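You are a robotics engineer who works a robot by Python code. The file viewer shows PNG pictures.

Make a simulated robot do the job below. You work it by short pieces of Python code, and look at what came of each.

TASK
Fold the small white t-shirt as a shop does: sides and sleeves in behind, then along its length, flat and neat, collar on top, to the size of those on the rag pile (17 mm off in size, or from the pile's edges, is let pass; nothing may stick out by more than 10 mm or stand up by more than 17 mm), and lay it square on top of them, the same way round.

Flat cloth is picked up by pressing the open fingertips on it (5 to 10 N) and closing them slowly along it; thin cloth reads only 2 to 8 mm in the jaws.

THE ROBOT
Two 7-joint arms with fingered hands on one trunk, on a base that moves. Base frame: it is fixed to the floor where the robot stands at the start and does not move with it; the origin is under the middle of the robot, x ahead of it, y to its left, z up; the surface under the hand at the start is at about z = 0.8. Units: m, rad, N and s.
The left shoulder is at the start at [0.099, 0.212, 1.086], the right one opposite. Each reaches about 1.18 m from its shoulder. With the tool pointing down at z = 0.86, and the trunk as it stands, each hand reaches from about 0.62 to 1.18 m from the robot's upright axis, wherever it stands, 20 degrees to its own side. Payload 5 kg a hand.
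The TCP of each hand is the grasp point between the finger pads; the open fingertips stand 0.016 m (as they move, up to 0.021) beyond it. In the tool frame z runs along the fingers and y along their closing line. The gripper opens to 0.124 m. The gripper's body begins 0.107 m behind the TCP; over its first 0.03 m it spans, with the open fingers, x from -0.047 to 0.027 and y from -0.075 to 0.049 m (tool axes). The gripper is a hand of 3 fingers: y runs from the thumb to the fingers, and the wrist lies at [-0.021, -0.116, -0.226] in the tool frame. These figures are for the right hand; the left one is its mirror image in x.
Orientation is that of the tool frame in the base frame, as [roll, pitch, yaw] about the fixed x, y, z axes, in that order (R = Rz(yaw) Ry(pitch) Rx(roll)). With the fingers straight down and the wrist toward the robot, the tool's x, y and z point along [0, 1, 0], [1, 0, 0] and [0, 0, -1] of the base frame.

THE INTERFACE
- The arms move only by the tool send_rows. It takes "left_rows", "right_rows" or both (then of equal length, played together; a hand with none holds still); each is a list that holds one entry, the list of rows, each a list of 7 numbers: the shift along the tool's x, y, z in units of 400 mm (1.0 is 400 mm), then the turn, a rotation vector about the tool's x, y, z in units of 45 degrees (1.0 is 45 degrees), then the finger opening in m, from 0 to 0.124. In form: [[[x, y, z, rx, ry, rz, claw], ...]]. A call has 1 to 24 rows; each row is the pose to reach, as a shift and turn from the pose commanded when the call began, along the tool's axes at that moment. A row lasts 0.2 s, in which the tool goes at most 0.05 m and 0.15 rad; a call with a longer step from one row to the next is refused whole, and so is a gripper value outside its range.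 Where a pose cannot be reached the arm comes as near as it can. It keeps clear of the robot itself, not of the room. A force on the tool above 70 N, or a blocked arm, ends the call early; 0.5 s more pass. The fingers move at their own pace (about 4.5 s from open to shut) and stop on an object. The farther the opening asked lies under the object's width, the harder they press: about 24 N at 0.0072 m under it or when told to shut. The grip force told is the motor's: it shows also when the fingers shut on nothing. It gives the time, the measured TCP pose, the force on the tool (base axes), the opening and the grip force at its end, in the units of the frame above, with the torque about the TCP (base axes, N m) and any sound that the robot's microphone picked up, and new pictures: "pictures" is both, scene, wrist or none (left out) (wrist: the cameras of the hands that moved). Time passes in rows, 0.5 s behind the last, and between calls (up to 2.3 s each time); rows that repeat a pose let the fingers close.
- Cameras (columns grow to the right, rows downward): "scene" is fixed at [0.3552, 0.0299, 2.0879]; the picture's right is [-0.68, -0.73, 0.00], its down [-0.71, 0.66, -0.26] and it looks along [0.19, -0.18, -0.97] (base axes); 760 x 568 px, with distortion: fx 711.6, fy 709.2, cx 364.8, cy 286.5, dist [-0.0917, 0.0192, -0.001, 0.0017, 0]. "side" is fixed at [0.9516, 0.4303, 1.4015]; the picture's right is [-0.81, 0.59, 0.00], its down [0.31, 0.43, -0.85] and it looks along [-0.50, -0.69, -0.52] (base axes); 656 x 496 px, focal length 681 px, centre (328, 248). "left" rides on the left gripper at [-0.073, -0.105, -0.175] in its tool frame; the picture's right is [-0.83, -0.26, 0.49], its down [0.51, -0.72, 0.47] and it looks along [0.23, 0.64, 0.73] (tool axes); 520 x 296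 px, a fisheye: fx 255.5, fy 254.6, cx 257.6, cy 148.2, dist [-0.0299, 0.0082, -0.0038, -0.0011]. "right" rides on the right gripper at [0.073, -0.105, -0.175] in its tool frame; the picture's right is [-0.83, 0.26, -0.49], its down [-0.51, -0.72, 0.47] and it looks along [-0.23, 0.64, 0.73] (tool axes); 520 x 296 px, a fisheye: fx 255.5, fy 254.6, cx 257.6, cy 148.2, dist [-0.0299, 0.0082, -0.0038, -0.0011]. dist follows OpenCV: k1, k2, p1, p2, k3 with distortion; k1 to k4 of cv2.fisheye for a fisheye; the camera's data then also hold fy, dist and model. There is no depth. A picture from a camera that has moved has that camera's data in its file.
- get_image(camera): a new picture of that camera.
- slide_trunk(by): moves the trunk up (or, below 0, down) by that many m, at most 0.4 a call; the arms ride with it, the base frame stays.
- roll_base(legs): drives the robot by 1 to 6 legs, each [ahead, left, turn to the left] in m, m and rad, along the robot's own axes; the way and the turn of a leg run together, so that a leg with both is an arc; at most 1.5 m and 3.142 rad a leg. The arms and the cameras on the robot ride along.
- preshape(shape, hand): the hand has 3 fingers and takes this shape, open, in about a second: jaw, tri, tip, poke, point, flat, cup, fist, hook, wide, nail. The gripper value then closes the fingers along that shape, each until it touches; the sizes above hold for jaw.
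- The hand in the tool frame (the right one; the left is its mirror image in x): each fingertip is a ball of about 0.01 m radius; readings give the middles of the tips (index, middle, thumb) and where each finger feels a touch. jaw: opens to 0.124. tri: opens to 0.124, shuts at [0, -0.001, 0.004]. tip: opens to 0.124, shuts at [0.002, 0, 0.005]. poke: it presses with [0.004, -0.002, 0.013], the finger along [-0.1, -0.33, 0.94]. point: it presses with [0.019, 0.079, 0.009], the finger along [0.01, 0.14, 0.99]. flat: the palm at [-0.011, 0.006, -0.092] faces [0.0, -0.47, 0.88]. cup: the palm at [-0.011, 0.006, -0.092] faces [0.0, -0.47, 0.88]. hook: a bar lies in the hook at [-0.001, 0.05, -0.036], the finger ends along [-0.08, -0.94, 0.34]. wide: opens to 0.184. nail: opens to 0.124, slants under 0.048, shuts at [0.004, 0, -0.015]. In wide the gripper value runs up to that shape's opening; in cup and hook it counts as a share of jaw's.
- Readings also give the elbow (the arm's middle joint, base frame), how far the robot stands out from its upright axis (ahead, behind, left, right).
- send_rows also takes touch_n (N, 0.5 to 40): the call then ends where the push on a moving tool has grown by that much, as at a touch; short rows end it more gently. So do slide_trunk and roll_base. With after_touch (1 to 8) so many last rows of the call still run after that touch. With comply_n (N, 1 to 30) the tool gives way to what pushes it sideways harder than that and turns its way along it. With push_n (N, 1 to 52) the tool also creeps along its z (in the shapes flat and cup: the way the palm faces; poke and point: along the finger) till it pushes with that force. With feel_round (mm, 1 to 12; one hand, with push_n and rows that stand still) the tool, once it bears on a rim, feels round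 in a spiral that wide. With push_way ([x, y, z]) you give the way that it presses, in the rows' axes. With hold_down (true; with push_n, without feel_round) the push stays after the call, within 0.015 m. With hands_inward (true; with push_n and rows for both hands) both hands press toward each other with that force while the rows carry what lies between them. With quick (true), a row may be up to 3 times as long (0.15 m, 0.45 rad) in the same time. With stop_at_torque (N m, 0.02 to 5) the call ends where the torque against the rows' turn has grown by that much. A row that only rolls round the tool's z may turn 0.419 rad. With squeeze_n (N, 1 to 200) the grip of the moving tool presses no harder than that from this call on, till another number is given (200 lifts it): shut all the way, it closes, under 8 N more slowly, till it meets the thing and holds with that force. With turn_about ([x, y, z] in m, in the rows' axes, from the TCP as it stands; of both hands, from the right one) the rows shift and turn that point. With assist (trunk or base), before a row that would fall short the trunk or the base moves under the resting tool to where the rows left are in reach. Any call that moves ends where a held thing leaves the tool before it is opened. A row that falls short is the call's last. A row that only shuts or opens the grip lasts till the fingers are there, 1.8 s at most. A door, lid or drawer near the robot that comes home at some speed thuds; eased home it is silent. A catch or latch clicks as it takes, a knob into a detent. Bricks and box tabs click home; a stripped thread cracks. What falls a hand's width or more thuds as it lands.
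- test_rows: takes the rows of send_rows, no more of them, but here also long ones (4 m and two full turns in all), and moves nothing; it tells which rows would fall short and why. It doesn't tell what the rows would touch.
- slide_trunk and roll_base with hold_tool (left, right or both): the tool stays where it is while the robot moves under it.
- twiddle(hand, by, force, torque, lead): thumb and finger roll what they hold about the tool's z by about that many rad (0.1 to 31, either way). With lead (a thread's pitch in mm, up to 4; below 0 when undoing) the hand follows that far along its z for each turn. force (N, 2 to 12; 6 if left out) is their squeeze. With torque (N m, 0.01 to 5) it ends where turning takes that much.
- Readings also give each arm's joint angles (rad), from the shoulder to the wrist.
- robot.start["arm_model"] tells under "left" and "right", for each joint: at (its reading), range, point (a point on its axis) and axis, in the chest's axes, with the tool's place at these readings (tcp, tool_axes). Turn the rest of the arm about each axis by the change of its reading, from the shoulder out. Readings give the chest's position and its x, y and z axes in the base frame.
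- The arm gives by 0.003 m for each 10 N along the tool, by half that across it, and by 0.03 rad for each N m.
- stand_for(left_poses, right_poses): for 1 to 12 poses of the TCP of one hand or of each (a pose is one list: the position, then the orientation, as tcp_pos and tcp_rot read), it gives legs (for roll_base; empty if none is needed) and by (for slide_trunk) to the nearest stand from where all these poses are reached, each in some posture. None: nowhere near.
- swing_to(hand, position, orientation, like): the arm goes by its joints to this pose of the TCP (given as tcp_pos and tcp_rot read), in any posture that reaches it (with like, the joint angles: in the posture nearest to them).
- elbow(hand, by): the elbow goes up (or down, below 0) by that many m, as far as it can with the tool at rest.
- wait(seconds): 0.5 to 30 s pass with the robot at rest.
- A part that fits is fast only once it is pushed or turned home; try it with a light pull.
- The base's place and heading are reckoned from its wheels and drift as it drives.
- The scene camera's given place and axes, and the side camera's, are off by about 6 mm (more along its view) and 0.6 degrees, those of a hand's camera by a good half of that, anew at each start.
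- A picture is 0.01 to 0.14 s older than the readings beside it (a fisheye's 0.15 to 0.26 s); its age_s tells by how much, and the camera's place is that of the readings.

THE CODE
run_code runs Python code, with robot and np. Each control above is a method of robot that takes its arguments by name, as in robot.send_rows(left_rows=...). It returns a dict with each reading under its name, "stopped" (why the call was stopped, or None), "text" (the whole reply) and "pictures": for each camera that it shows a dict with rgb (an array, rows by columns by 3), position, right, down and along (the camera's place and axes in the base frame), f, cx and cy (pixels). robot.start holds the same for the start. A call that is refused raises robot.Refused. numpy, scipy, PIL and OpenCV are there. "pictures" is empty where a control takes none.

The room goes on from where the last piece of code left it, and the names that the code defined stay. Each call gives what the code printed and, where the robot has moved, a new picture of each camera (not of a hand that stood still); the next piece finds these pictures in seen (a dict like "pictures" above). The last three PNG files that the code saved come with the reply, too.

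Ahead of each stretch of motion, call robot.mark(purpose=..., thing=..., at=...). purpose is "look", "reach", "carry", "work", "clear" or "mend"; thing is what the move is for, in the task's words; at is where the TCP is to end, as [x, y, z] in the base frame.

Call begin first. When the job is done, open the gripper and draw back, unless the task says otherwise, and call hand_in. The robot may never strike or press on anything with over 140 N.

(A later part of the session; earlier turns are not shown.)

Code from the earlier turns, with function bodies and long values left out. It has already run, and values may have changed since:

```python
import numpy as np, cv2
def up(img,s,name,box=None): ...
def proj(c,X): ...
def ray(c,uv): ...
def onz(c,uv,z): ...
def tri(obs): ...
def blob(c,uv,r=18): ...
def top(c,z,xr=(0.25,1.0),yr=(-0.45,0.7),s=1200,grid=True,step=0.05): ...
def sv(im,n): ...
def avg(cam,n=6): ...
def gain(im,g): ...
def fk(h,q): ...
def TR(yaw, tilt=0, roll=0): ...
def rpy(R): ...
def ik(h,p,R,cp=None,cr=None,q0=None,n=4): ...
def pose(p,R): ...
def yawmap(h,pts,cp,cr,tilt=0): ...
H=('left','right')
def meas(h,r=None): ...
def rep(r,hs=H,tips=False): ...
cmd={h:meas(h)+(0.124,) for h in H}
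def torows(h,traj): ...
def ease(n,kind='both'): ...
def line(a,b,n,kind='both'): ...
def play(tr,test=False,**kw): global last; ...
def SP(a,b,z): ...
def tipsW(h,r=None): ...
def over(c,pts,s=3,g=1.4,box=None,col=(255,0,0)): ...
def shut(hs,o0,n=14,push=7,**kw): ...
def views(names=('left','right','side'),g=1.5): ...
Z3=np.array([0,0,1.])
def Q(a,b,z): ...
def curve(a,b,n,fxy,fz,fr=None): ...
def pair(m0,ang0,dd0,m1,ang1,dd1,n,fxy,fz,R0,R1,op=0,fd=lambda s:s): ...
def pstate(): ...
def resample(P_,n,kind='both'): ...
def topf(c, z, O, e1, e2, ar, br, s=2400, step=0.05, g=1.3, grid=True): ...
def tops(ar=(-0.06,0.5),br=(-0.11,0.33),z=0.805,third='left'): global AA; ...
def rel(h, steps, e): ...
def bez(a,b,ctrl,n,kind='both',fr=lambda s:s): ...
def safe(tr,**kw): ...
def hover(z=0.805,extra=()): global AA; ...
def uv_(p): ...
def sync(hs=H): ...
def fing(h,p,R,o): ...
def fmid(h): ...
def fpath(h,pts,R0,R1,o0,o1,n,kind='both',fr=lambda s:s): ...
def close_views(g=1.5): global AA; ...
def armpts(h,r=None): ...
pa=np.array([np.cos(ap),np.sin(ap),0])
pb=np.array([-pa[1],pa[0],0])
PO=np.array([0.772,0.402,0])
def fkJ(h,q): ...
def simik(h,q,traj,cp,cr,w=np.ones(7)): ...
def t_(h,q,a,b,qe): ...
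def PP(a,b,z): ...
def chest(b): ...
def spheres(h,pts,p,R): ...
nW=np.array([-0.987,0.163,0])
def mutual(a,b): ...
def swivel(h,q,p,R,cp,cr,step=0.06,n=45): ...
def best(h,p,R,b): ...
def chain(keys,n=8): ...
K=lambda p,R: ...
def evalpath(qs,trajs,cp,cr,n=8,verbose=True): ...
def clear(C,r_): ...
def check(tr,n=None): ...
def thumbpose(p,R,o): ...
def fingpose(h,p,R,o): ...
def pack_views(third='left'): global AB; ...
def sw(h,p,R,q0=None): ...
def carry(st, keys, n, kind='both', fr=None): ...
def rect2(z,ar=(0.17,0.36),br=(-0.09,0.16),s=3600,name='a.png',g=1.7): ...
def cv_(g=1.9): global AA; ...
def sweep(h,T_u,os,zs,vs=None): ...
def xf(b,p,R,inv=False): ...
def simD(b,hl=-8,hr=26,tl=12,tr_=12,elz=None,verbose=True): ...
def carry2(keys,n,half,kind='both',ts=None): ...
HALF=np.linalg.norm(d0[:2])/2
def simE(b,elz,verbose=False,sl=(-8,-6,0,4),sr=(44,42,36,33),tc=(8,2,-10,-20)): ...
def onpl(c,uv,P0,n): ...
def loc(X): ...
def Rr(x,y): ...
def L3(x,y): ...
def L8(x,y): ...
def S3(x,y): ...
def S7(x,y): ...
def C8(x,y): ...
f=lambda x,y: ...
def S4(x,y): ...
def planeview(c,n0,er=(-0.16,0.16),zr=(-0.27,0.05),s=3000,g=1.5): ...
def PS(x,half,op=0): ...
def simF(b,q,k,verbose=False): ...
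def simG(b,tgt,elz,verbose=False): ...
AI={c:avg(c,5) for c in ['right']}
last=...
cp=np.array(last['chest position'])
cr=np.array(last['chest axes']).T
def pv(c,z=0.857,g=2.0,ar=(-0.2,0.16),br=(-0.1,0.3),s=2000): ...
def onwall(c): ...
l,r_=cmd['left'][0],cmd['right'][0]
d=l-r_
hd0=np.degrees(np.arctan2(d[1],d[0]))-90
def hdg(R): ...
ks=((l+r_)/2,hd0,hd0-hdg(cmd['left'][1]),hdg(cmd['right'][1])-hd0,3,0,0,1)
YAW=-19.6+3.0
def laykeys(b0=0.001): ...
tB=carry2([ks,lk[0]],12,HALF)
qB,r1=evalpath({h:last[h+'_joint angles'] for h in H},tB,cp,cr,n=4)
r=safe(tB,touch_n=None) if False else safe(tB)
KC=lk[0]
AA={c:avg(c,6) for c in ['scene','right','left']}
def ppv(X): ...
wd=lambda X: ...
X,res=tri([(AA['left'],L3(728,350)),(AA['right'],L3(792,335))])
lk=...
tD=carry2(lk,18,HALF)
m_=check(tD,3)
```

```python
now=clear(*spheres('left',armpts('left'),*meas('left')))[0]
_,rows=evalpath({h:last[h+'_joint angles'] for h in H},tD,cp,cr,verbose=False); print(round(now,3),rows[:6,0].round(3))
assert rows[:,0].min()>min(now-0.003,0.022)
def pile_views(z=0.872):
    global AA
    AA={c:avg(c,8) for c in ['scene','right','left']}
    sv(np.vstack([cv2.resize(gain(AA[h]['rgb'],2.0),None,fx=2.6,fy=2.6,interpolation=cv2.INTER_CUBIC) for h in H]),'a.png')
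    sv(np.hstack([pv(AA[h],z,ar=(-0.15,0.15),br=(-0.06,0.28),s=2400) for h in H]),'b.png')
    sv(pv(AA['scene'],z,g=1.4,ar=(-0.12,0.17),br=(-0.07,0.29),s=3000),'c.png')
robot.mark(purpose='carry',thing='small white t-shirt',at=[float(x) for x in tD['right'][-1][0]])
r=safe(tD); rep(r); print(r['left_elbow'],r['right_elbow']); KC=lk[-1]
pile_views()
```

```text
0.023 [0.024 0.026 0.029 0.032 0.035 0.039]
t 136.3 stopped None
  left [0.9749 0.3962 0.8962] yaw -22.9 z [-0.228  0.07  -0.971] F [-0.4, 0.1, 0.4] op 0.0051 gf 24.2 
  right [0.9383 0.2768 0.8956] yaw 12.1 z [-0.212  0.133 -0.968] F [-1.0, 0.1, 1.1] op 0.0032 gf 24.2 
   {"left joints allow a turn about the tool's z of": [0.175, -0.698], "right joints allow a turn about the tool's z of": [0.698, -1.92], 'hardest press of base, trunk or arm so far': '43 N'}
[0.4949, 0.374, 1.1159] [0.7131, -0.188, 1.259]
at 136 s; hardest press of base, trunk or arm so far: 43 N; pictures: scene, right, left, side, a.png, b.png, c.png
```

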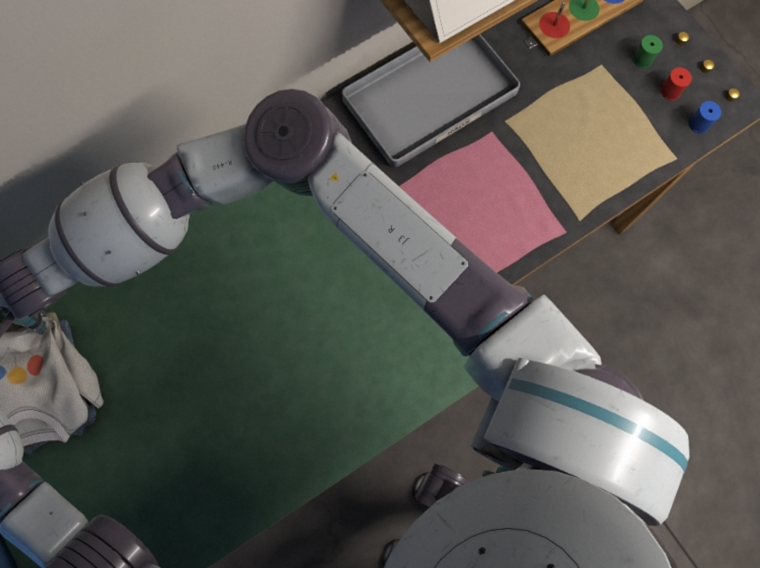

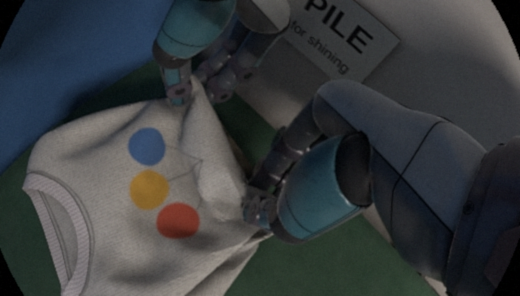

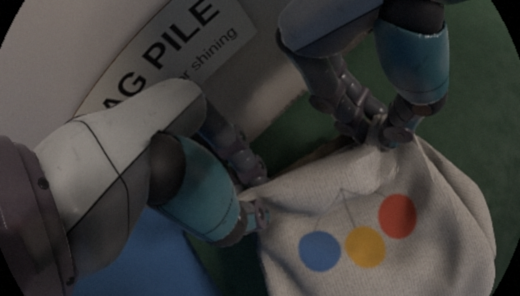

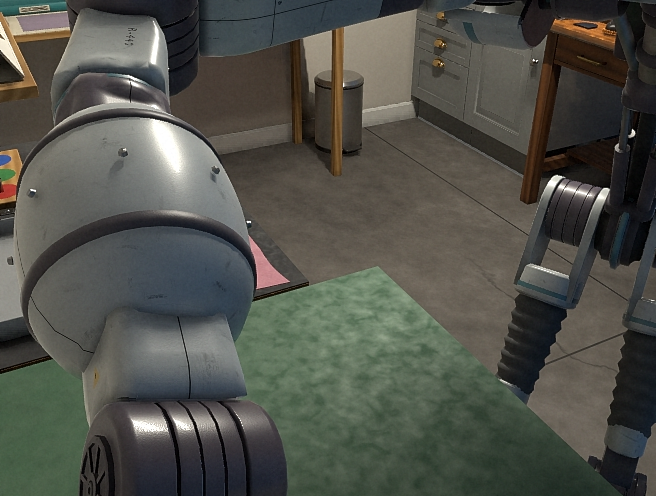

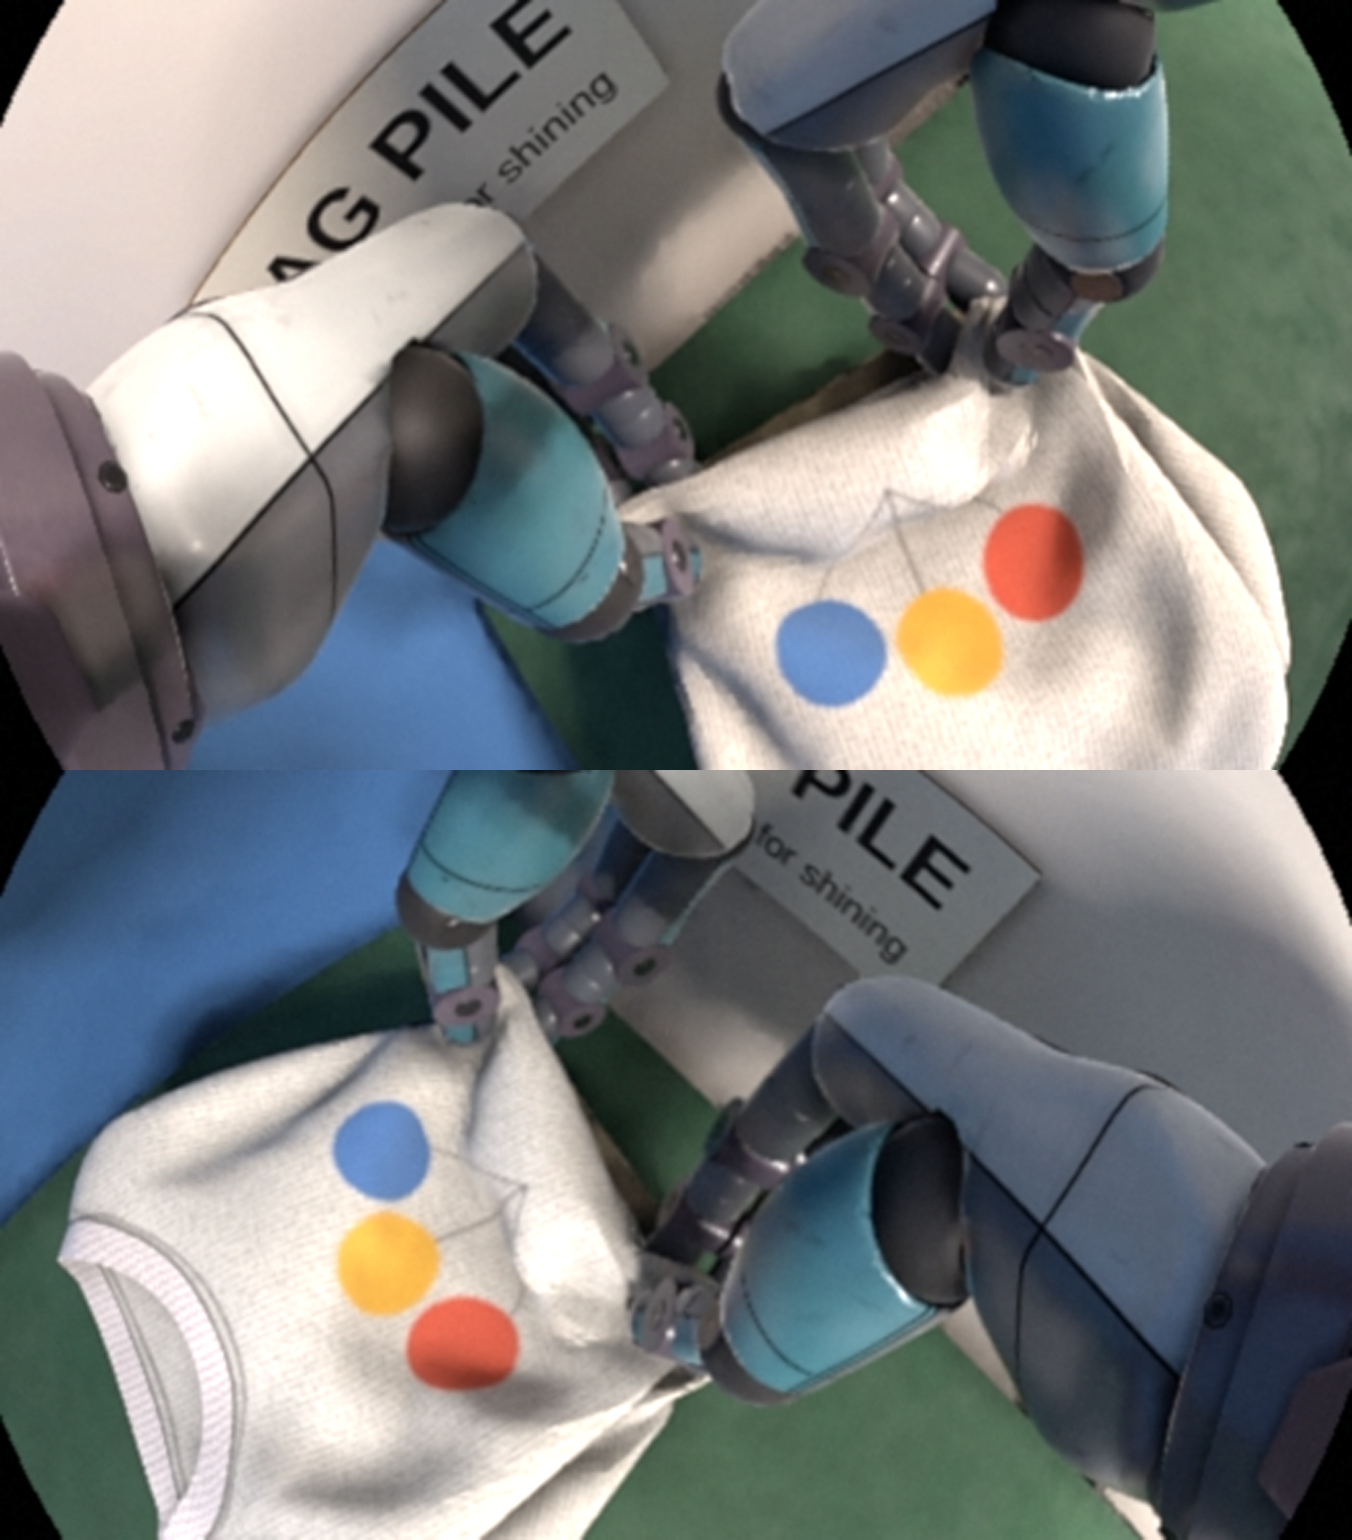

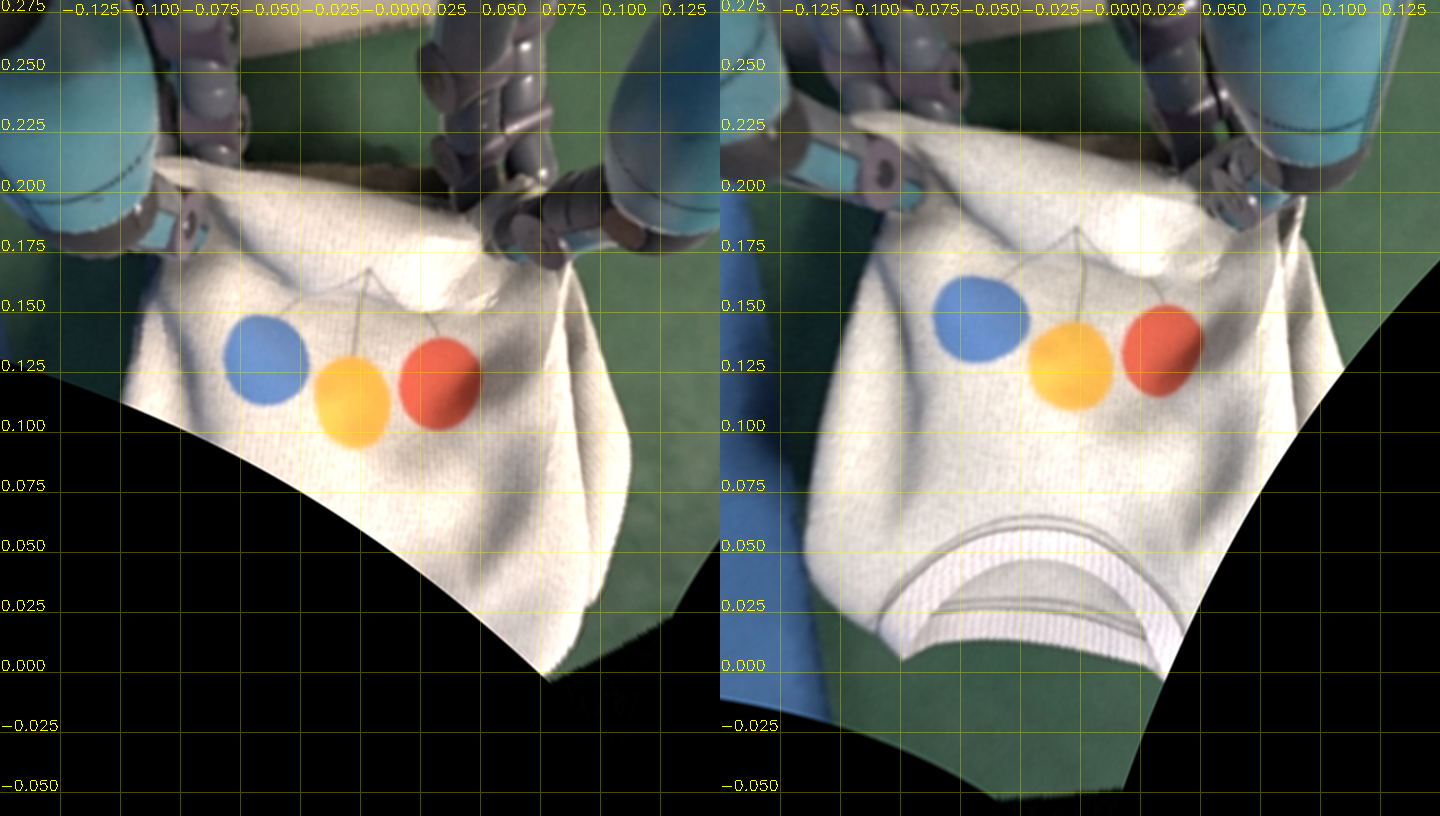

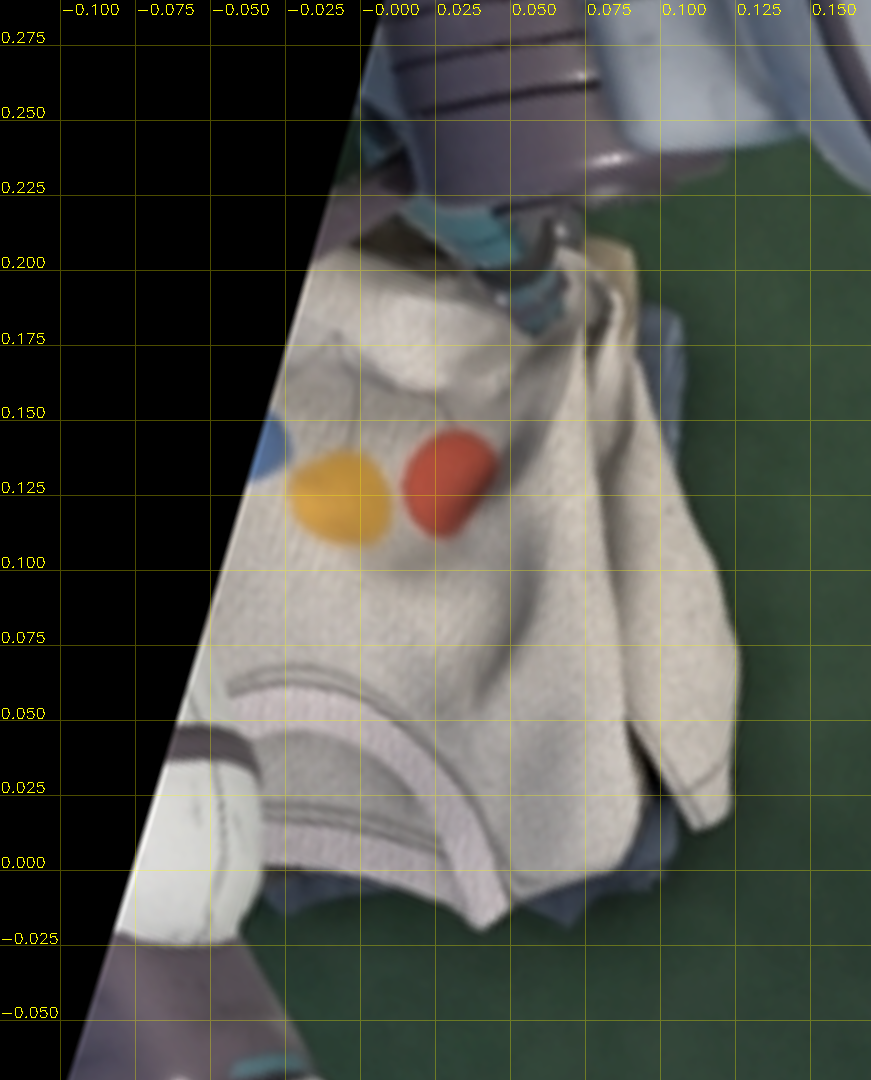

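```python
def V(h,x,y): return (x/2.6-0.31,(y-(770 if h=='right' else 0))/2.6-0.31)
for ob in ([(AA['right'],V('right',945,985)),(AI['right'],(752/6-.42,152/6-.42))],[(AA['left'],V('left',668,78)),(AI['right'],(752/6-.42,152/6-.42))],[(AA['left'],V('left',668,78)),(AA['right'],V('right',1042,878))],[(AA['left'],V('left',668,78)),(AA['right'],V('right',945,985))]):
    X,res=tri(ob); print(ppv(X),wd(X),res)
def SC(x,y,z=0.872): return proj(AA['scene'],PP(0.29-y/3000,0.12-x/3000,z))[0]
P={'yellow':(V('left',950,642),V('right',388,1263),SC(340,497)),'red':(V('left',1033,562),V('right',463,1343),SC(450,483)),'knot':(V('left',890,492),V('right',525,1186),SC(337,333))}
for k,(a,b,c) in P.items():
    print(k,'L+S',ppv(tri([(AA['left'],a),(AA['scene'],c)])[0]),'R+S',ppv(tri([(AA['right'],b),(AA['scene'],c)])[0]),'L+R',ppv(tri([(AA['left'],a),(AA['right'],b)])[0]))
for c in AA: print(c,ppv(AA[c]['position']))
for h in H: print(h,[ppv(t) for t in tipsW(h)])
```

```text
[ 0.3503 -0.033   0.9346] -0.009 [array([-4.3,  5.6]), array([ 1.4, -3. ])]
[ 0.3535 -0.0247  0.9137] -0.013 [array([-3.2, -4.7]), array([-1.5,  2.1])]
[ 0.1934 -0.0297  1.055 ] 0.145 [array([ 36.4, -69.6]), array([-69.5, -20.1])]
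[ 0.316  -0.0281  0.9522] 0.024 [array([ -0.7, -15. ]), array([-14.3,   2. ])]
yellow L+S [0.1162 0.0007 0.8915] R+S [0.1274 0.0077 0.8643] L+R [ 0.1207 -0.0001  0.8938]
red L+S [ 0.123  -0.0329  0.8835] R+S [ 0.1327 -0.0308  0.8677] L+R [ 0.1273 -0.0333  0.8893]
knot L+S [ 0.1637 -0.0053  0.9061] R+S [ 0.1759 -0.0017  0.8907] L+R [ 0.1667 -0.0069  0.9112]
scene [-0.2678 -0.4904  2.0879]
right [ 0.1182 -0.0617  1.096 ]
left [ 0.1287 -0.0028  1.0928]
left [array([0.2007, 0.0535, 0.8899]), array([0.2035, 0.0774, 0.8881]), array([0.181 , 0.0644, 0.8969])]
right [array([ 0.2029, -0.0498,  0.8903]), array([ 0.2128, -0.0711,  0.8886]), array([ 0.1876, -0.0646,  0.8953])]
at 136 s; hardest press of base, trunk or arm so far: 43 N; pictures: none, as the robot has not moved
```

```python
def rel_path(h,adv):
    p,R,_=cmd[h]; out=[]
    for s in (0.35,0.75,1.0): out.append((p+adv*s*pa-0.002*s*Z3,R,0))
    p1=out[-1][0]
    for o,da,dz in [(0.010,0.002,0),(0.016,0.005,0),(0.022,0.009,0),(0.028,0.013,0),(0.034,0.017,0.001),(0.039,0.021,0.004),(0.04,0.023,0.014),(0.04,0.022,0.032)]:
        out.append((p1+da*pa+dz*Z3,R,o))
    return out
t1={'left':rel_path('left',0.001),'right':rel_path('right',0.014)}
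endL=(PP(-0.075,0.0,0.99),TR(0,8),0.04)
endR=(PP(0.05,-0.165,0.965),TR(70,5),0.04)
t2={'left':bez(t1['left'][-1],endL,[PP(0.2,0.055,1.0),PP(0.05,0.02,1.01)],13,'out'),
    'right':bez(t1['right'][-1],endR,[PP(0.22,-0.09,1.0),PP(0.12,-0.16,0.99)],13,'out')}
tR={h:t1[h]+t2[h] for h in H}
print(check(tR,3)); print(play(tR,test=True))
def camat(h,p,R):
    c=dict(AA[h]); p0,R0=meas(h); T=R@R0.T
    c['position']=p+T@(c['position']-p0)
    for k in ('right','down','along'): c[k]=T@c[k]
    return c
box=[PP(a,b,0.88) for a in np.linspace(0,0.225,10) for b in (-0.0875,0.0875)]+[PP(a,b,0.88) for a in (0,0.225) for b in np.linspace(-0.0875,0.0875,8)]
sv(np.vstack([over(camat(h,*tR[h][-1][:2]),box,s=2,g=2) for h in H]),'a.png')
```

```text
Lpanel Lwall Ltab Rwall Rtab mutual mgL mgR errL errR
0 [ 0.041  0.052  0.19   0.055  0.187  0.014  0.432  0.715 -0.    -0.   ] [0.5  0.37 1.12] [ 0.71 -0.18  1.26]
1 [ 0.042  0.043  0.19   0.047  0.187  0.014  0.409  0.718 -0.    -0.   ] [0.5  0.36 1.13] [ 0.71 -0.18  1.26]
2 [ 0.044  0.031  0.19   0.035  0.187  0.014  0.369  0.722 -0.    -0.   ] [0.52 0.35 1.16] [ 0.71 -0.18  1.26]
3 [ 0.046  0.029  0.204  0.033  0.201  0.014  0.362  0.731 -0.001 -0.   ] [0.5  0.38 1.13] [ 0.71 -0.21  1.28]
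4 [ 0.055  0.064  0.155  0.062  0.254  0.043  0.49   0.742 -0.002 -0.002] [0.43 0.43 1.04] [ 0.71 -0.27  1.3 ]
5 [ 0.069  0.155  0.114  0.13   0.275  0.09   0.434  0.729 -0.    -0.001] [0.35 0.46 0.98] [ 0.7  -0.31  1.3 ]
6 [ 0.071  0.255  0.115  0.184  0.265  0.121  0.426  0.637 -0.002 -0.001] [0.27 0.47 0.93] [ 0.69 -0.33  1.3 ]
7 [ 0.076  0.329  0.139  0.203  0.256  0.136  0.436  0.59  -0.001 -0.   ] [0.22 0.48 0.91] [ 0.69 -0.33  1.3 ]
[ 0.0412  0.0295  0.1135  0.0328  0.1866  0.0137  0.3624  0.5903 -0.002
 -0.0017]
every row is in reach
left fingertips at the last pose, as now bent (base frame): [[0.713, 0.419, 0.987], [0.714, 0.444, 0.987], [0.691, 0.429, 0.986]]
right fingertips at the last pose, as now bent (base frame): [[0.761, 0.243, 0.961], [0.782, 0.232, 0.963], [0.758, 0.222, 0.961]]
at 136 s; hardest press of base, trunk or arm so far: 43 N; pictures: scene, side, a.png
```

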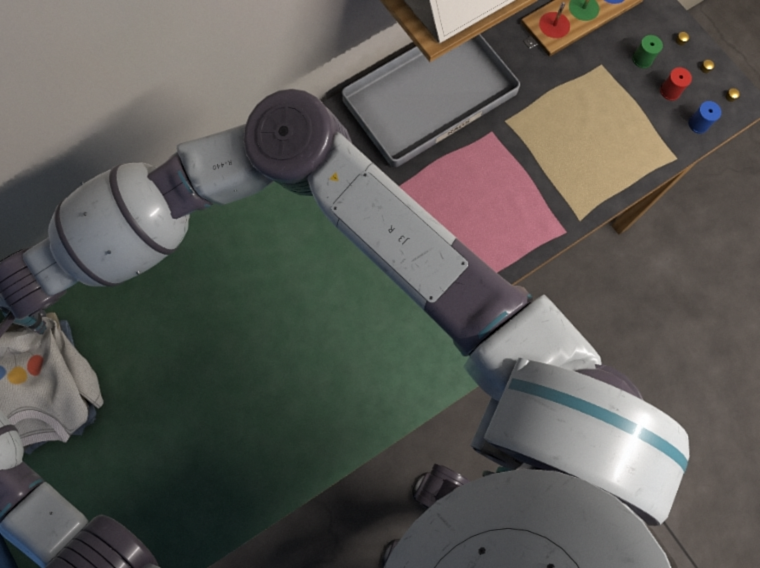

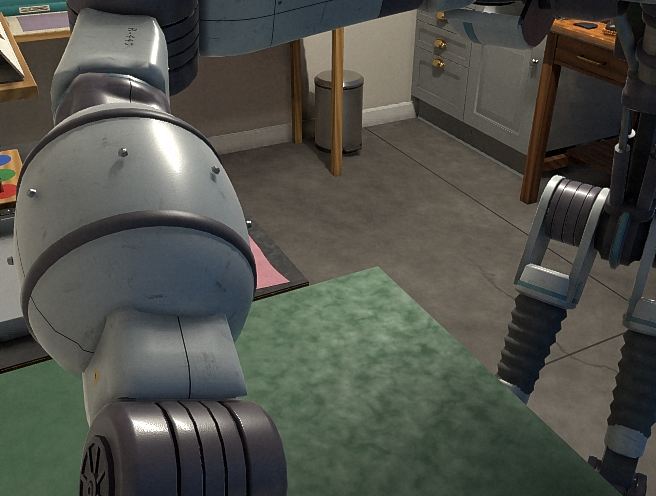

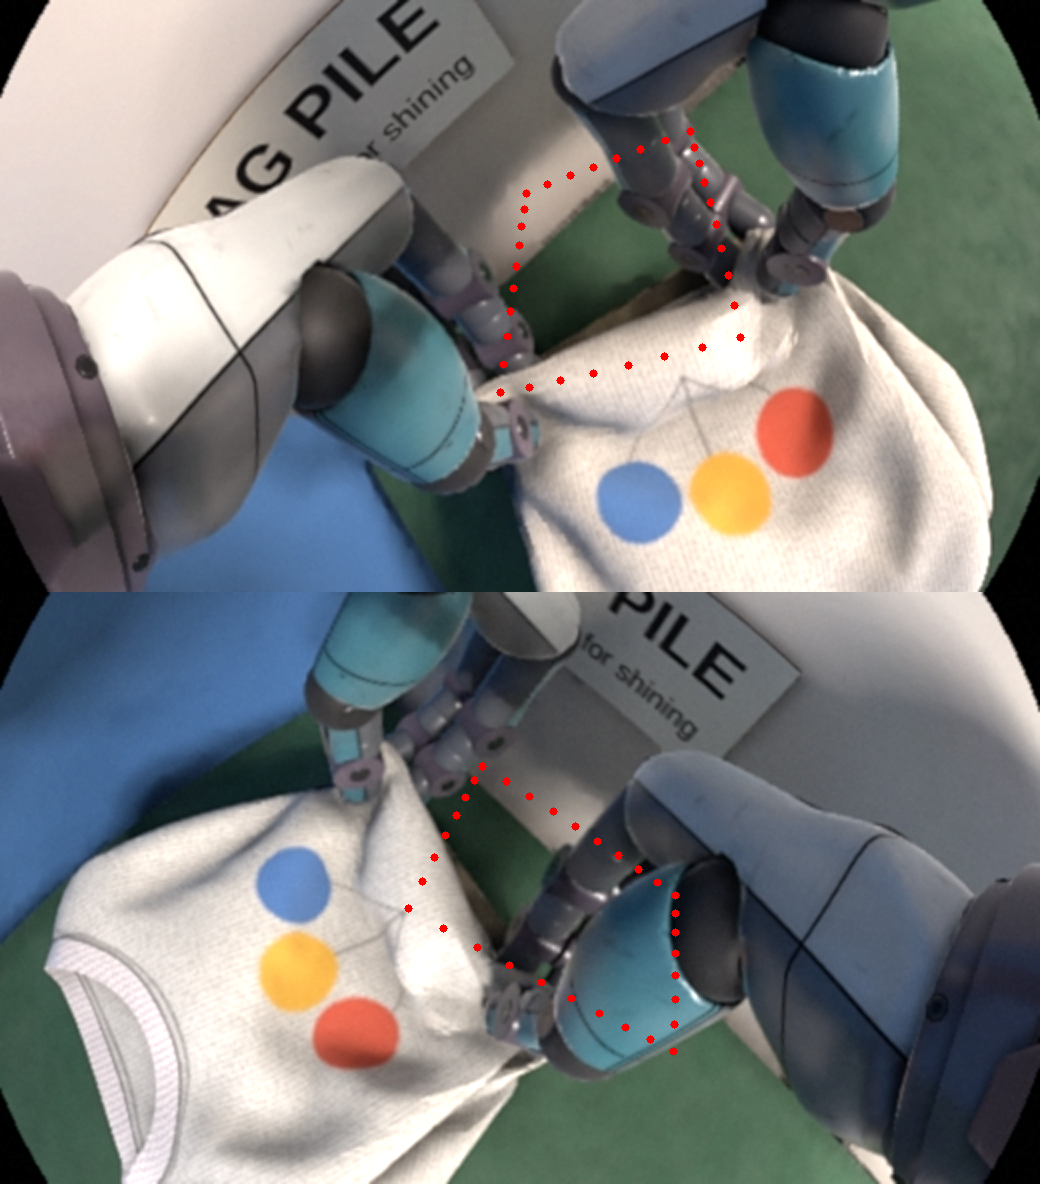

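```python
AQ=dict(AA)
tr={h:t1[h][:9] for h in H}
robot.mark(purpose='clear',thing='small white t-shirt',at=[float(x) for x in tr['right'][-1][0]])
r=safe(tr); rep(r)
for h in H: print(h,[ppv(t) for t in tipsW(h)])
pile_views(0.88)
```

```text
t 138.6 stopped None
  left [0.9959 0.3892 0.8976] yaw -22.9 z [-0.23   0.07  -0.971] F [0.1, 0.0, 0.3] op 0.0354 gf 0.1 
  right [0.9718 0.2638 0.8969] yaw 12.0 z [-0.219  0.125 -0.968] F [0.3, -0.3, 0.2] op 0.0346 gf 0.0 
   {"left joints allow a turn about the tool's z of": [0.0, -0.698], "right joints allow a turn about the tool's z of": [0.873, -1.571], 'hardest press of base, trunk or arm so far': '43 N'}
left [array([0.2421, 0.0533, 0.8858]), array([0.2425, 0.0772, 0.8861]), array([0.185, 0.065, 0.901])]
right [array([ 0.2518, -0.0408,  0.8884]), array([ 0.2659, -0.062 ,  0.8843]), array([ 0.2086, -0.0786,  0.8987])]
at 139 s; hardest press of base, trunk or arm so far: 43 N; pictures: scene, right, left, side, a.png, b.png, c.png
```

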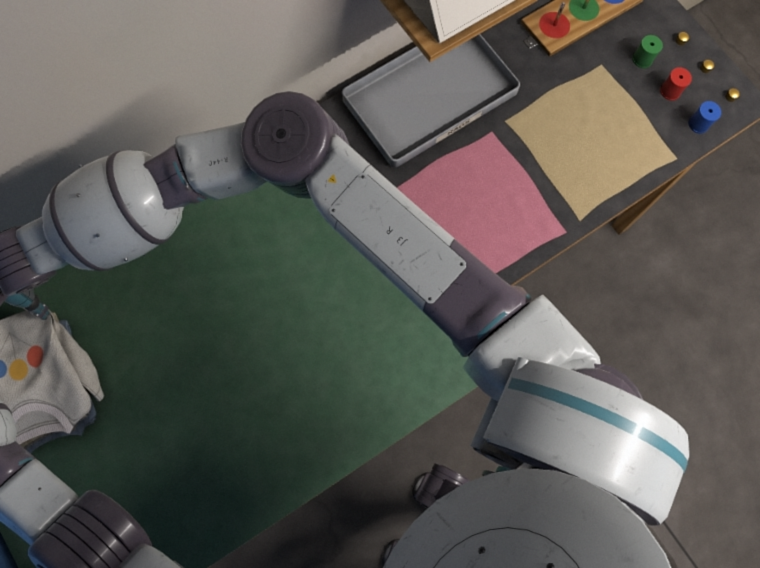

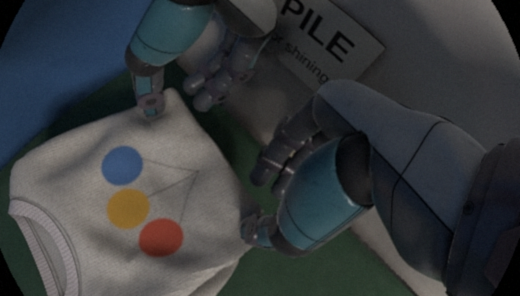

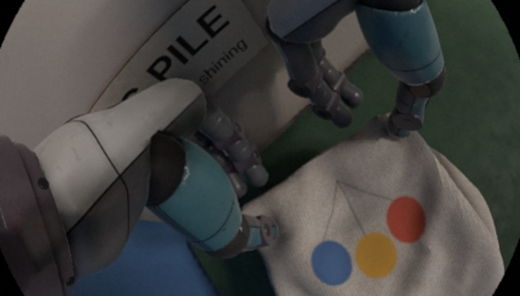

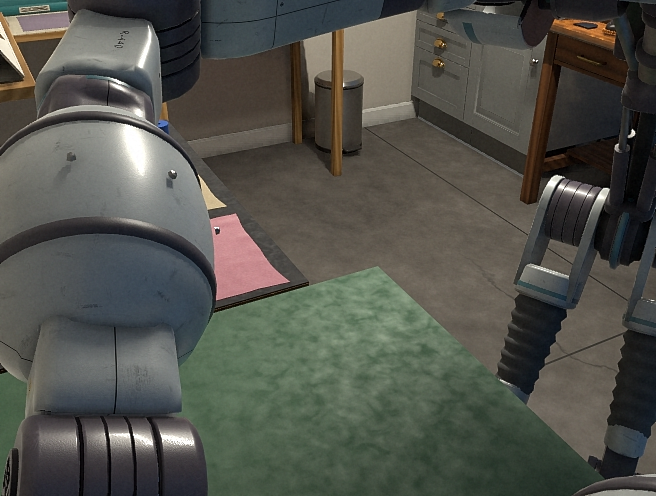

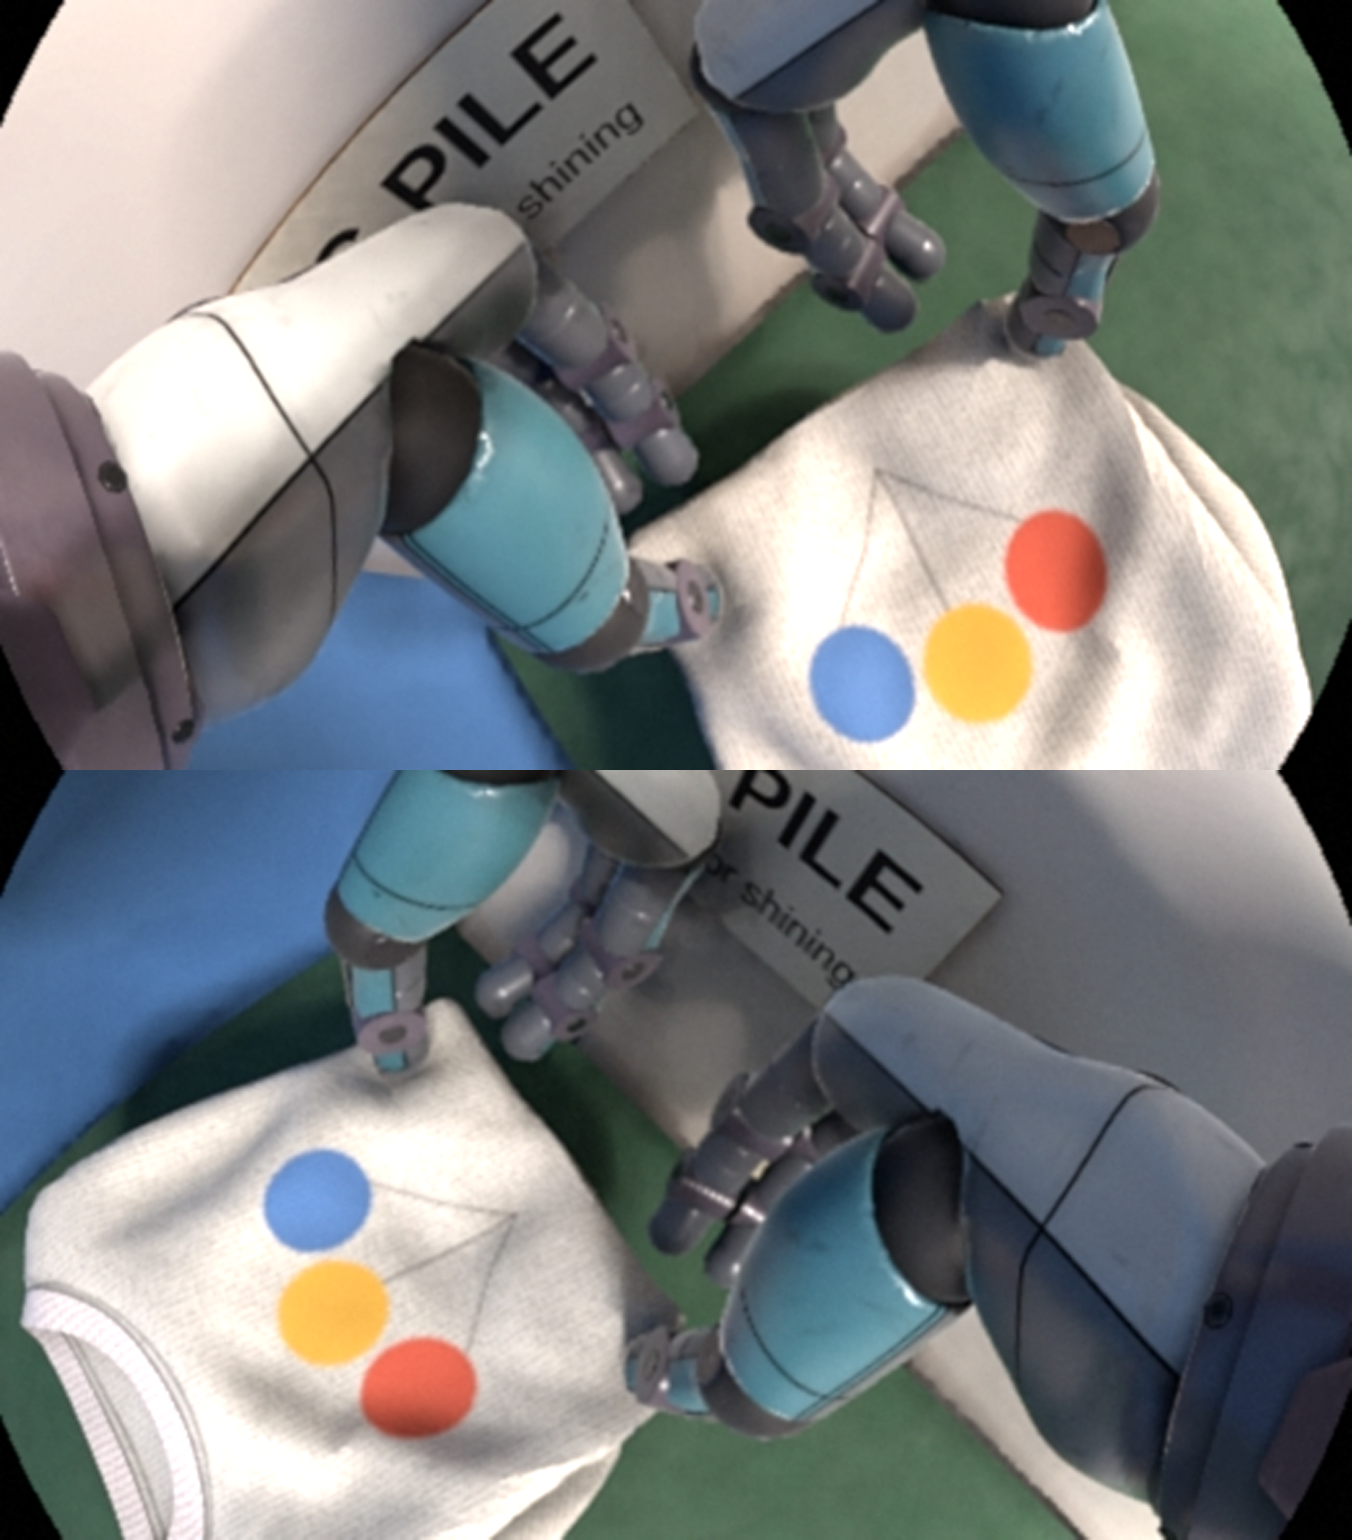

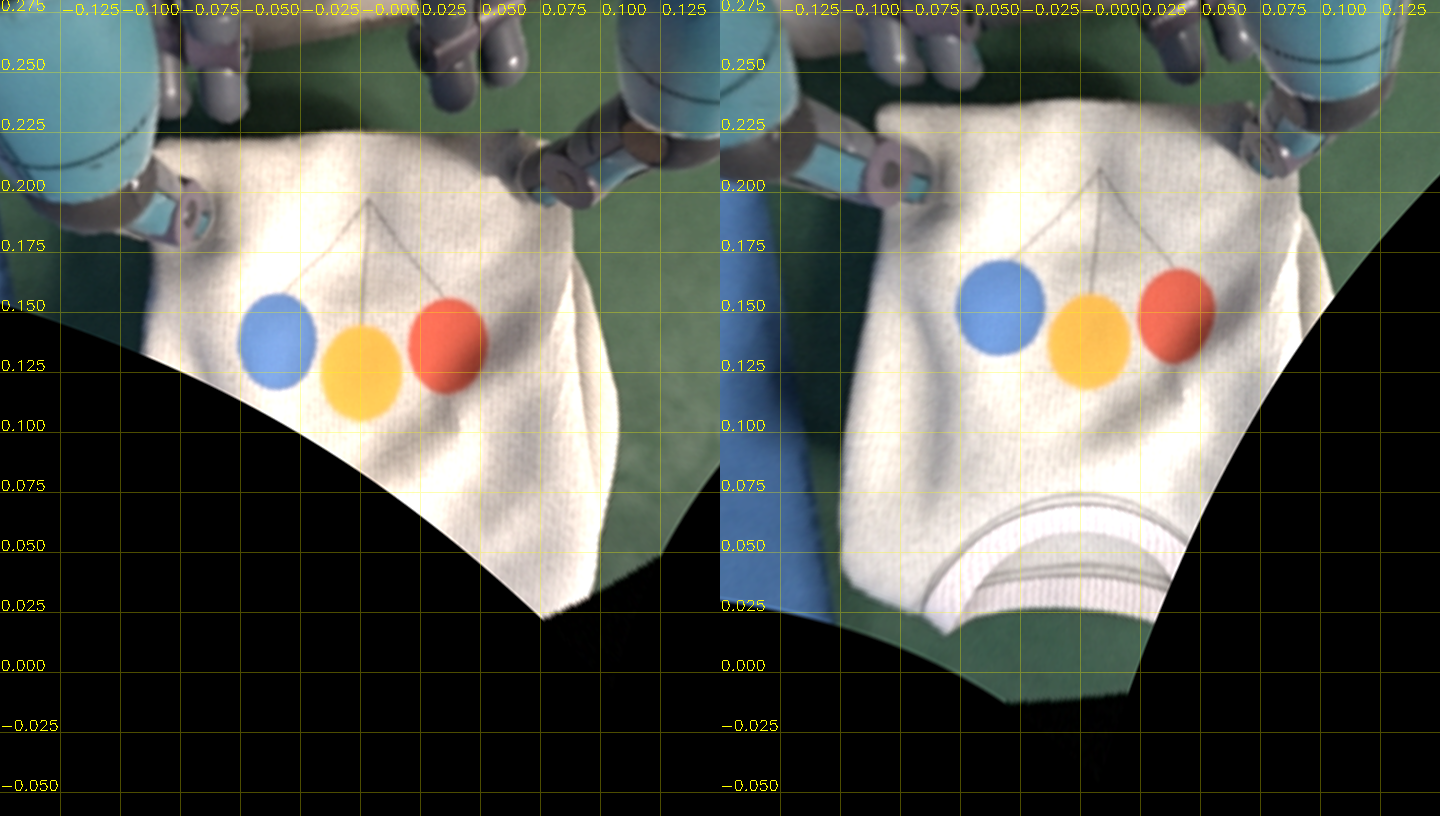

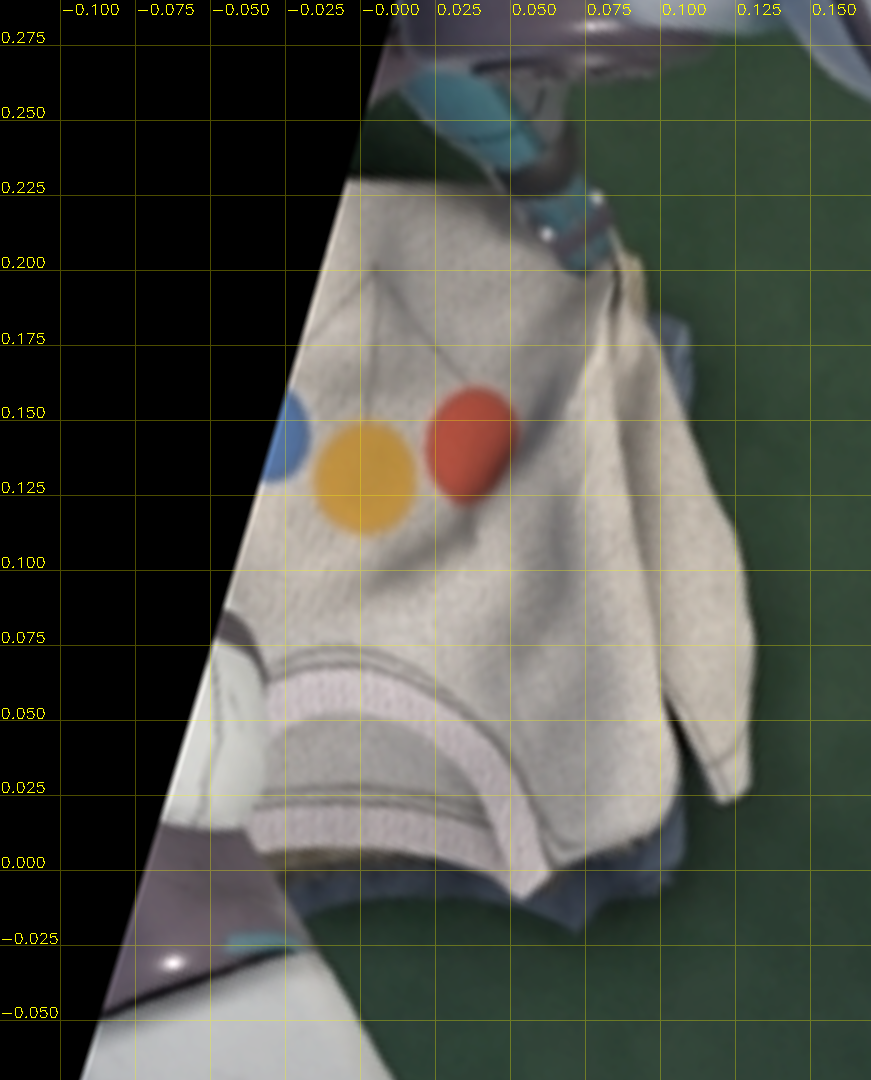

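```python
endR=(PP(0.14,-0.17,0.965),TR(62,5),0.04)
tr={'left':t1['left'][9:]+bez(t1['left'][-1],endL,[PP(0.2,0.055,1.0),PP(0.05,0.02,1.01)],13,'out'),
    'right':t1['right'][9:]+bez(t1['right'][-1],endR,[PP(0.225,-0.08,0.99),PP(0.17,-0.16,0.99)],13,'out')}
m_=check(tr,5); assert m_[0]>0.025 and m_[5]>0.008
robot.mark(purpose='clear',thing='small white t-shirt',at=[float(x) for x in endR[0]])
r=safe(tr); rep(r); print(r['left_elbow'],r['right_elbow'])
def pile_views(z=0.88,g=1.9):
    global AA
    AA={c:avg(c,10) for c in ['scene','right','left']}
    up(gain(AA['left']['rgb'],g),6,'a.png',(210,50,450,250))
    up(gain(AA['right']['rgb'],g),5,'b.png',(60,40,360,290))
    sv(np.hstack([pv(AA[c],z,g=1.4 if c=='scene' else g,ar=(-0.14,0.15),br=(-0.05,0.27),s=1800) for c in ('left','right','scene')]),'c.png')
pile_views()
```

```text
Lpanel Lwall Ltab Rwall Rtab mutual mgL mgR errL errR
0 [ 0.046  0.029  0.18   0.033  0.201  0.014  0.369  0.724 -0.002 -0.001] [0.45 0.41 1.07] [ 0.71 -0.24  1.3 ]
1 [ 0.065  0.121  0.113  0.082  0.268  0.071  0.426  0.713 -0.    -0.001] [0.32 0.46 0.96] [ 0.69 -0.32  1.3 ]
2 [ 0.073  0.283  0.121  0.153  0.256  0.171  0.424  0.687 -0.002 -0.001] [0.22 0.47 0.91] [ 0.69 -0.35  1.3 ]
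t 142.0 stopped None
  left [0.7022 0.4284 0.9897] yaw -0.4 z [ 0.146  0.003 -0.989] F [0.3, 0.3, 0.5] op 0.0394 gf 0.1 
  right [0.8466 0.1945 0.966 ] yaw 61.7 z [ 0.042  0.079 -0.996] F [-0.2, 0.1, 0.2] op 0.0389 gf 0.1 
   {"left joints allow a turn about the tool's z of": [3.491, -1.92], "right joints allow a turn about the tool's z of": [2.618, -3.142], 'hardest press of base, trunk or arm so far': '43 N'}
[0.2111, 0.4881, 0.9191] [0.6859, -0.3459, 1.2971]
at 142 s; hardest press of base, trunk or arm so far: 43 N; pictures: scene, right, left, side, a.png, b.png, c.png
```

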